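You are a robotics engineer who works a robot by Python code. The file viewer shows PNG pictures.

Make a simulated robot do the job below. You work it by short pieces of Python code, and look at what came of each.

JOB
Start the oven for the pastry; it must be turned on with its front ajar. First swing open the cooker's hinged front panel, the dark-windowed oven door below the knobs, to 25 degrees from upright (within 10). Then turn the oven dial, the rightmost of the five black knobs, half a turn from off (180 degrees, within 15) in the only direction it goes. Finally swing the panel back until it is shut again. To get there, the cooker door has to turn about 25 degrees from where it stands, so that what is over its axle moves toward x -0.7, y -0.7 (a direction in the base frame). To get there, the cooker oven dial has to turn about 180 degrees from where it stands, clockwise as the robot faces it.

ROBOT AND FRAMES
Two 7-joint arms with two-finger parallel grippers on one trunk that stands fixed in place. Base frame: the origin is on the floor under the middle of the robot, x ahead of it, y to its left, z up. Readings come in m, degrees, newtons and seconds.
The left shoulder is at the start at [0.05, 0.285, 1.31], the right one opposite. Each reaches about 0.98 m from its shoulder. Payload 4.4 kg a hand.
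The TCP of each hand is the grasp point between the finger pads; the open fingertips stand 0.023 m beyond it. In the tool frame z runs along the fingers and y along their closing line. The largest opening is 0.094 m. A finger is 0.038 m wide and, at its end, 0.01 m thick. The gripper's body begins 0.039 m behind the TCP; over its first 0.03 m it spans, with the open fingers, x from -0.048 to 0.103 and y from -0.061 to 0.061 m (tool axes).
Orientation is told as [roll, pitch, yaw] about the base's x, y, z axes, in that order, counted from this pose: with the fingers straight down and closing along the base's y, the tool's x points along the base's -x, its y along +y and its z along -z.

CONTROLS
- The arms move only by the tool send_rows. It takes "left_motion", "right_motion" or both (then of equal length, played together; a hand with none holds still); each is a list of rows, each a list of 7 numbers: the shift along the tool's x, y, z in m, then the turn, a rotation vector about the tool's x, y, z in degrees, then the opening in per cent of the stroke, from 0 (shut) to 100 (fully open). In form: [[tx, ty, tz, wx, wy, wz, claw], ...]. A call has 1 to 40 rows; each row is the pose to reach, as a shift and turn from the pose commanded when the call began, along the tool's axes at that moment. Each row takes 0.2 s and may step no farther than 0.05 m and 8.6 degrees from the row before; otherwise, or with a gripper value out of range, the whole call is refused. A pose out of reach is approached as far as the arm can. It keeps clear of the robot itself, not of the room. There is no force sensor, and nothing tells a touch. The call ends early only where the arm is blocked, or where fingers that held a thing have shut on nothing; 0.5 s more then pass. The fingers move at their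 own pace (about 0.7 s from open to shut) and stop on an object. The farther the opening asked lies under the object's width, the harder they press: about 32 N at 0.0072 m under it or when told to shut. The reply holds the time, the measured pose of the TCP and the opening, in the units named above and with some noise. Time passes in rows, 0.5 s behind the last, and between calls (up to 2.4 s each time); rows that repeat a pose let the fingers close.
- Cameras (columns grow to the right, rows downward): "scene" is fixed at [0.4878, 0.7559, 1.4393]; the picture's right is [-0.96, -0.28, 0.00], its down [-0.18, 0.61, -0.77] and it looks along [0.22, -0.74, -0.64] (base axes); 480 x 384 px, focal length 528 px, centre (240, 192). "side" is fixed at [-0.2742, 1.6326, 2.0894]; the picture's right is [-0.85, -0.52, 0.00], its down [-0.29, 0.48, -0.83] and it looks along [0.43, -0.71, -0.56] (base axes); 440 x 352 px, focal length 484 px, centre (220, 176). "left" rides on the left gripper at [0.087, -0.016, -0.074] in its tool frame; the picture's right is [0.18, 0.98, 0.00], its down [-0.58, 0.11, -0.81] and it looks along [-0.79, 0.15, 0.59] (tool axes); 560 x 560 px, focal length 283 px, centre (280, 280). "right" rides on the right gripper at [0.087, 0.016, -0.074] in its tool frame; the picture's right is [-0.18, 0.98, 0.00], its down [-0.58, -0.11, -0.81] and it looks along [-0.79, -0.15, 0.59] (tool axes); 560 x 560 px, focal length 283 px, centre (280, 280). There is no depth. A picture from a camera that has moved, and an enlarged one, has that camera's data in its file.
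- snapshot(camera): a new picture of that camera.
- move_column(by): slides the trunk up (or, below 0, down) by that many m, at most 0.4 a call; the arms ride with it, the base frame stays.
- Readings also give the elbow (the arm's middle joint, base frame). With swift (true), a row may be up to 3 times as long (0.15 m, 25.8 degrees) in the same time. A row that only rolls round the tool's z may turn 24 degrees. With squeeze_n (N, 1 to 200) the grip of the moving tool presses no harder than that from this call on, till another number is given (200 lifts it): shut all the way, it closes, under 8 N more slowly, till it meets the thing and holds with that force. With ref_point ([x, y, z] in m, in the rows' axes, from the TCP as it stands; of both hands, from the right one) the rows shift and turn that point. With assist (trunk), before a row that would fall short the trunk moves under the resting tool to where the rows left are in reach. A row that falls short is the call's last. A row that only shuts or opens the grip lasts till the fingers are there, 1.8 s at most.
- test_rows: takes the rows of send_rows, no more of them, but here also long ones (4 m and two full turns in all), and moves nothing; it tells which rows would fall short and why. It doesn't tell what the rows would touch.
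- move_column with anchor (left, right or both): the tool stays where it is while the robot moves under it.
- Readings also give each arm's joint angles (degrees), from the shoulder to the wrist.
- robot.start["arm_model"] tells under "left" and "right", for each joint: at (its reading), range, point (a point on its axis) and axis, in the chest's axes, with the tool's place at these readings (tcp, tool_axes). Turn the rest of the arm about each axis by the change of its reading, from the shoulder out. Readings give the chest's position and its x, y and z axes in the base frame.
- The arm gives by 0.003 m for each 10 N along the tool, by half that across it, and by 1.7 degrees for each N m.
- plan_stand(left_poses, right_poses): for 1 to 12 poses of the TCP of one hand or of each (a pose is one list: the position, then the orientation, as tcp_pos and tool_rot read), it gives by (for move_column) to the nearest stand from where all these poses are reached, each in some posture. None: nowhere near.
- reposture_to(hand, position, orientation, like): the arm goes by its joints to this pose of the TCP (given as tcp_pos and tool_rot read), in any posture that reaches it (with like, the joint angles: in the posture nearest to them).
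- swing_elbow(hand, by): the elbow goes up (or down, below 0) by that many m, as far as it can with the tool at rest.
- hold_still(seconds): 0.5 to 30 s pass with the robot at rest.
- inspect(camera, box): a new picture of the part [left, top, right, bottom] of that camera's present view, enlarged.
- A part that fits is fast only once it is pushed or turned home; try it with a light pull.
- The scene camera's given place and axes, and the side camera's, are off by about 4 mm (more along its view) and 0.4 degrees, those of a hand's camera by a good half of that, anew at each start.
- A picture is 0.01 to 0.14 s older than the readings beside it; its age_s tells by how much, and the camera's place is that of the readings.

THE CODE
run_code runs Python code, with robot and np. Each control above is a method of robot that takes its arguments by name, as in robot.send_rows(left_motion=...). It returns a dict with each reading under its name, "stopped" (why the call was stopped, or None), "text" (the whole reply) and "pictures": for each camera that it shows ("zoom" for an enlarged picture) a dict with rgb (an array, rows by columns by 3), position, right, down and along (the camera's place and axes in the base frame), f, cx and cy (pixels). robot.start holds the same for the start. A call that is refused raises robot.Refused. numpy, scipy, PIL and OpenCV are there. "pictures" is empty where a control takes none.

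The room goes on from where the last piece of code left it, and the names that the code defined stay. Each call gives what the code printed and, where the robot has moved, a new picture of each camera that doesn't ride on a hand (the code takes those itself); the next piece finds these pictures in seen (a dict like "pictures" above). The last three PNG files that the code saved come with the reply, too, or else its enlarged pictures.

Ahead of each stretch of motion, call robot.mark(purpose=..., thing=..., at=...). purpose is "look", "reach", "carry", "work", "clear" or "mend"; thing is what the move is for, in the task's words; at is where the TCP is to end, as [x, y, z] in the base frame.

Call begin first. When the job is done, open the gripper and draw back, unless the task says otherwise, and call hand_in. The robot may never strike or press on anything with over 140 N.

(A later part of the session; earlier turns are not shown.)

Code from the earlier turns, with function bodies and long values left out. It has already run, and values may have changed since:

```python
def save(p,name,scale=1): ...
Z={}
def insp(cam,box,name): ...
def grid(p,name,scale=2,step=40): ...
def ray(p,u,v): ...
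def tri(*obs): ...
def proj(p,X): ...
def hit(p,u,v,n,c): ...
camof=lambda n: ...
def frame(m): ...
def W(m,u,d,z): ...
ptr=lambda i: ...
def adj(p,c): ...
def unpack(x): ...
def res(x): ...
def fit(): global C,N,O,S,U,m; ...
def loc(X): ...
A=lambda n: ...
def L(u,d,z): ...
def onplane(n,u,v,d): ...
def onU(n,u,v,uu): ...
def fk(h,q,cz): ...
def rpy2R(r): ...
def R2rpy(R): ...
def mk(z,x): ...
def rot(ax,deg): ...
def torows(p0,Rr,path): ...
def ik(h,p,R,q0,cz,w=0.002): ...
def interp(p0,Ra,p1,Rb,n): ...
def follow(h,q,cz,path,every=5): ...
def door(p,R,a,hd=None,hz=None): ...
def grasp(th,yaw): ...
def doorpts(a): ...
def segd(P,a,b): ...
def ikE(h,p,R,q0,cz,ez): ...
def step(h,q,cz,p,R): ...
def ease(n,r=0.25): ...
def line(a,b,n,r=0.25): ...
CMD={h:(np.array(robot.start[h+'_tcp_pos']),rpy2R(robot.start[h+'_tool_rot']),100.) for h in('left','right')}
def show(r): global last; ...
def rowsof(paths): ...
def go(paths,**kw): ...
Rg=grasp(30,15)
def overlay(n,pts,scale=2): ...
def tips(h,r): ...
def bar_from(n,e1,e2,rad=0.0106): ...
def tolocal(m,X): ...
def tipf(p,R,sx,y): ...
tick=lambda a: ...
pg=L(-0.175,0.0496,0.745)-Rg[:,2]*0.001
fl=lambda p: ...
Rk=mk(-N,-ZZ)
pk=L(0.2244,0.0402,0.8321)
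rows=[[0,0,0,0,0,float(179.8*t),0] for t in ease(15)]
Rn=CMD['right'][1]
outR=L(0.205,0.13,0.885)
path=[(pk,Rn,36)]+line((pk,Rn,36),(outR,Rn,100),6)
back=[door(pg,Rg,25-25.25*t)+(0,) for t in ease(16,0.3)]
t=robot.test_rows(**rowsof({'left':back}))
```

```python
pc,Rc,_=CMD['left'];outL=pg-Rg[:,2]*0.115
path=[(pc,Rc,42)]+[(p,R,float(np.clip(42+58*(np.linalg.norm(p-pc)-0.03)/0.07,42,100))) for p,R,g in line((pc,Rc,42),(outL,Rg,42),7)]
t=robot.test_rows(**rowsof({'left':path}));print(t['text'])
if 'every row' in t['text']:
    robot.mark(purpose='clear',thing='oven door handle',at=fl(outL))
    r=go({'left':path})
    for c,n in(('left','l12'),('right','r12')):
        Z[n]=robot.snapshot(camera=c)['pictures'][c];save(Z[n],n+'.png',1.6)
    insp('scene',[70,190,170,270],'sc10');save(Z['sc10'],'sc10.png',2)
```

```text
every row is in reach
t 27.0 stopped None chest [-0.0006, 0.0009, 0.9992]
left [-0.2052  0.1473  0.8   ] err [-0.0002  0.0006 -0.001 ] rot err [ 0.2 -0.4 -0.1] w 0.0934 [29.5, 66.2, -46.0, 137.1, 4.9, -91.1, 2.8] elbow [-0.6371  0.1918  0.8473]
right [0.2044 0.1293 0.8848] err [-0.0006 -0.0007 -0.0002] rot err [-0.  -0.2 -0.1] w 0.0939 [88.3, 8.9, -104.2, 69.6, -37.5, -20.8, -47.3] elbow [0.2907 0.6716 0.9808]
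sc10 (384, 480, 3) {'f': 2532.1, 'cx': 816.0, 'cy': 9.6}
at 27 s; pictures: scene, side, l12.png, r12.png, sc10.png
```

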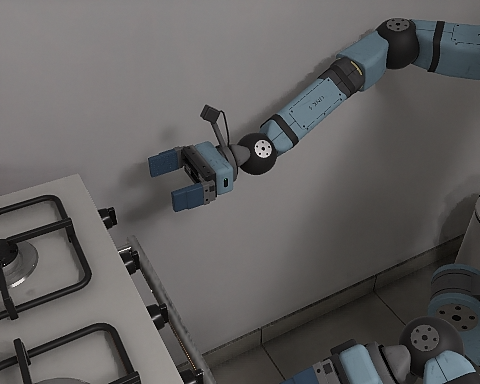

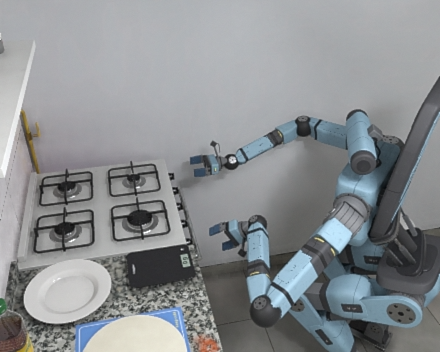

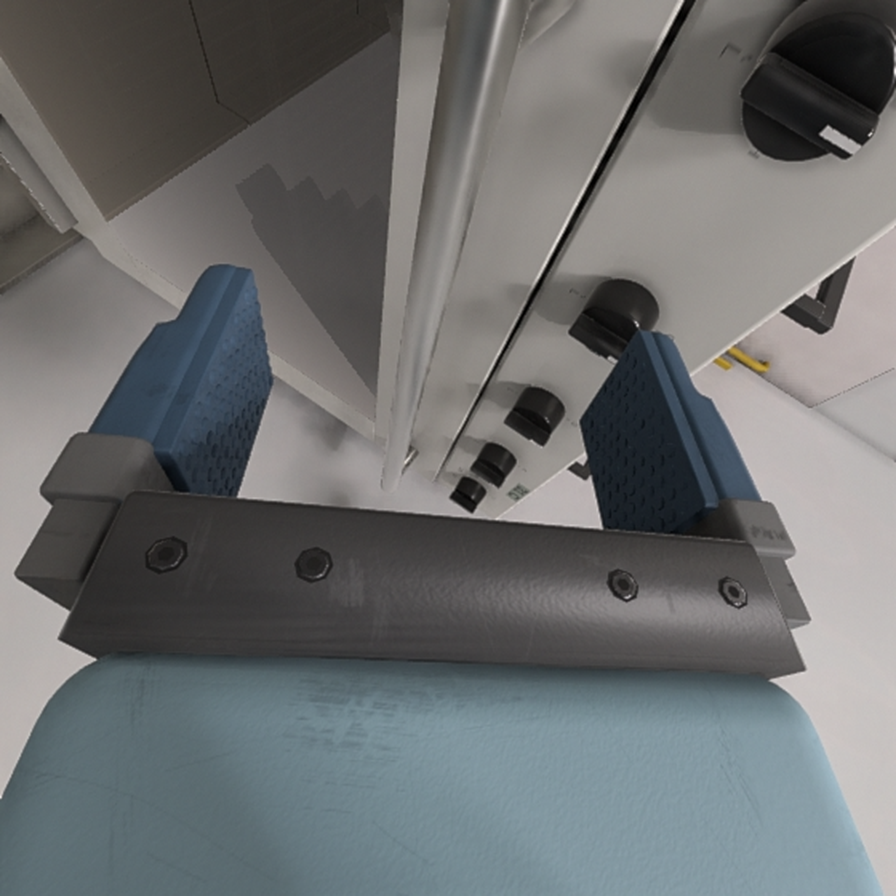

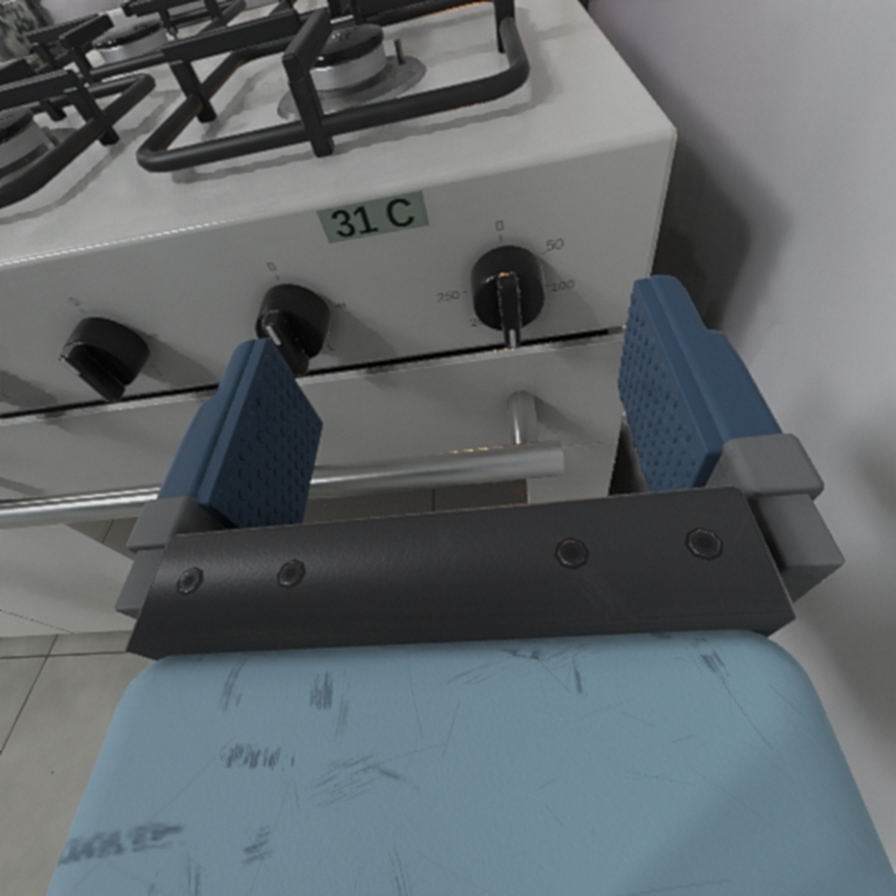

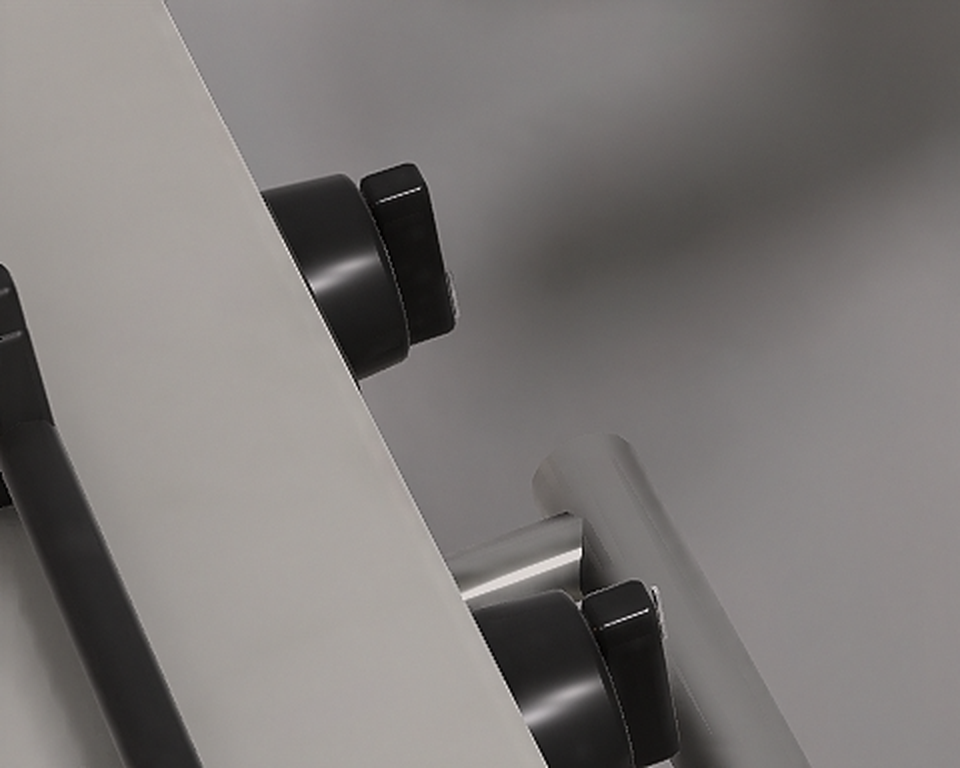

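Request:
hand_in()

```text
Handed in.
```

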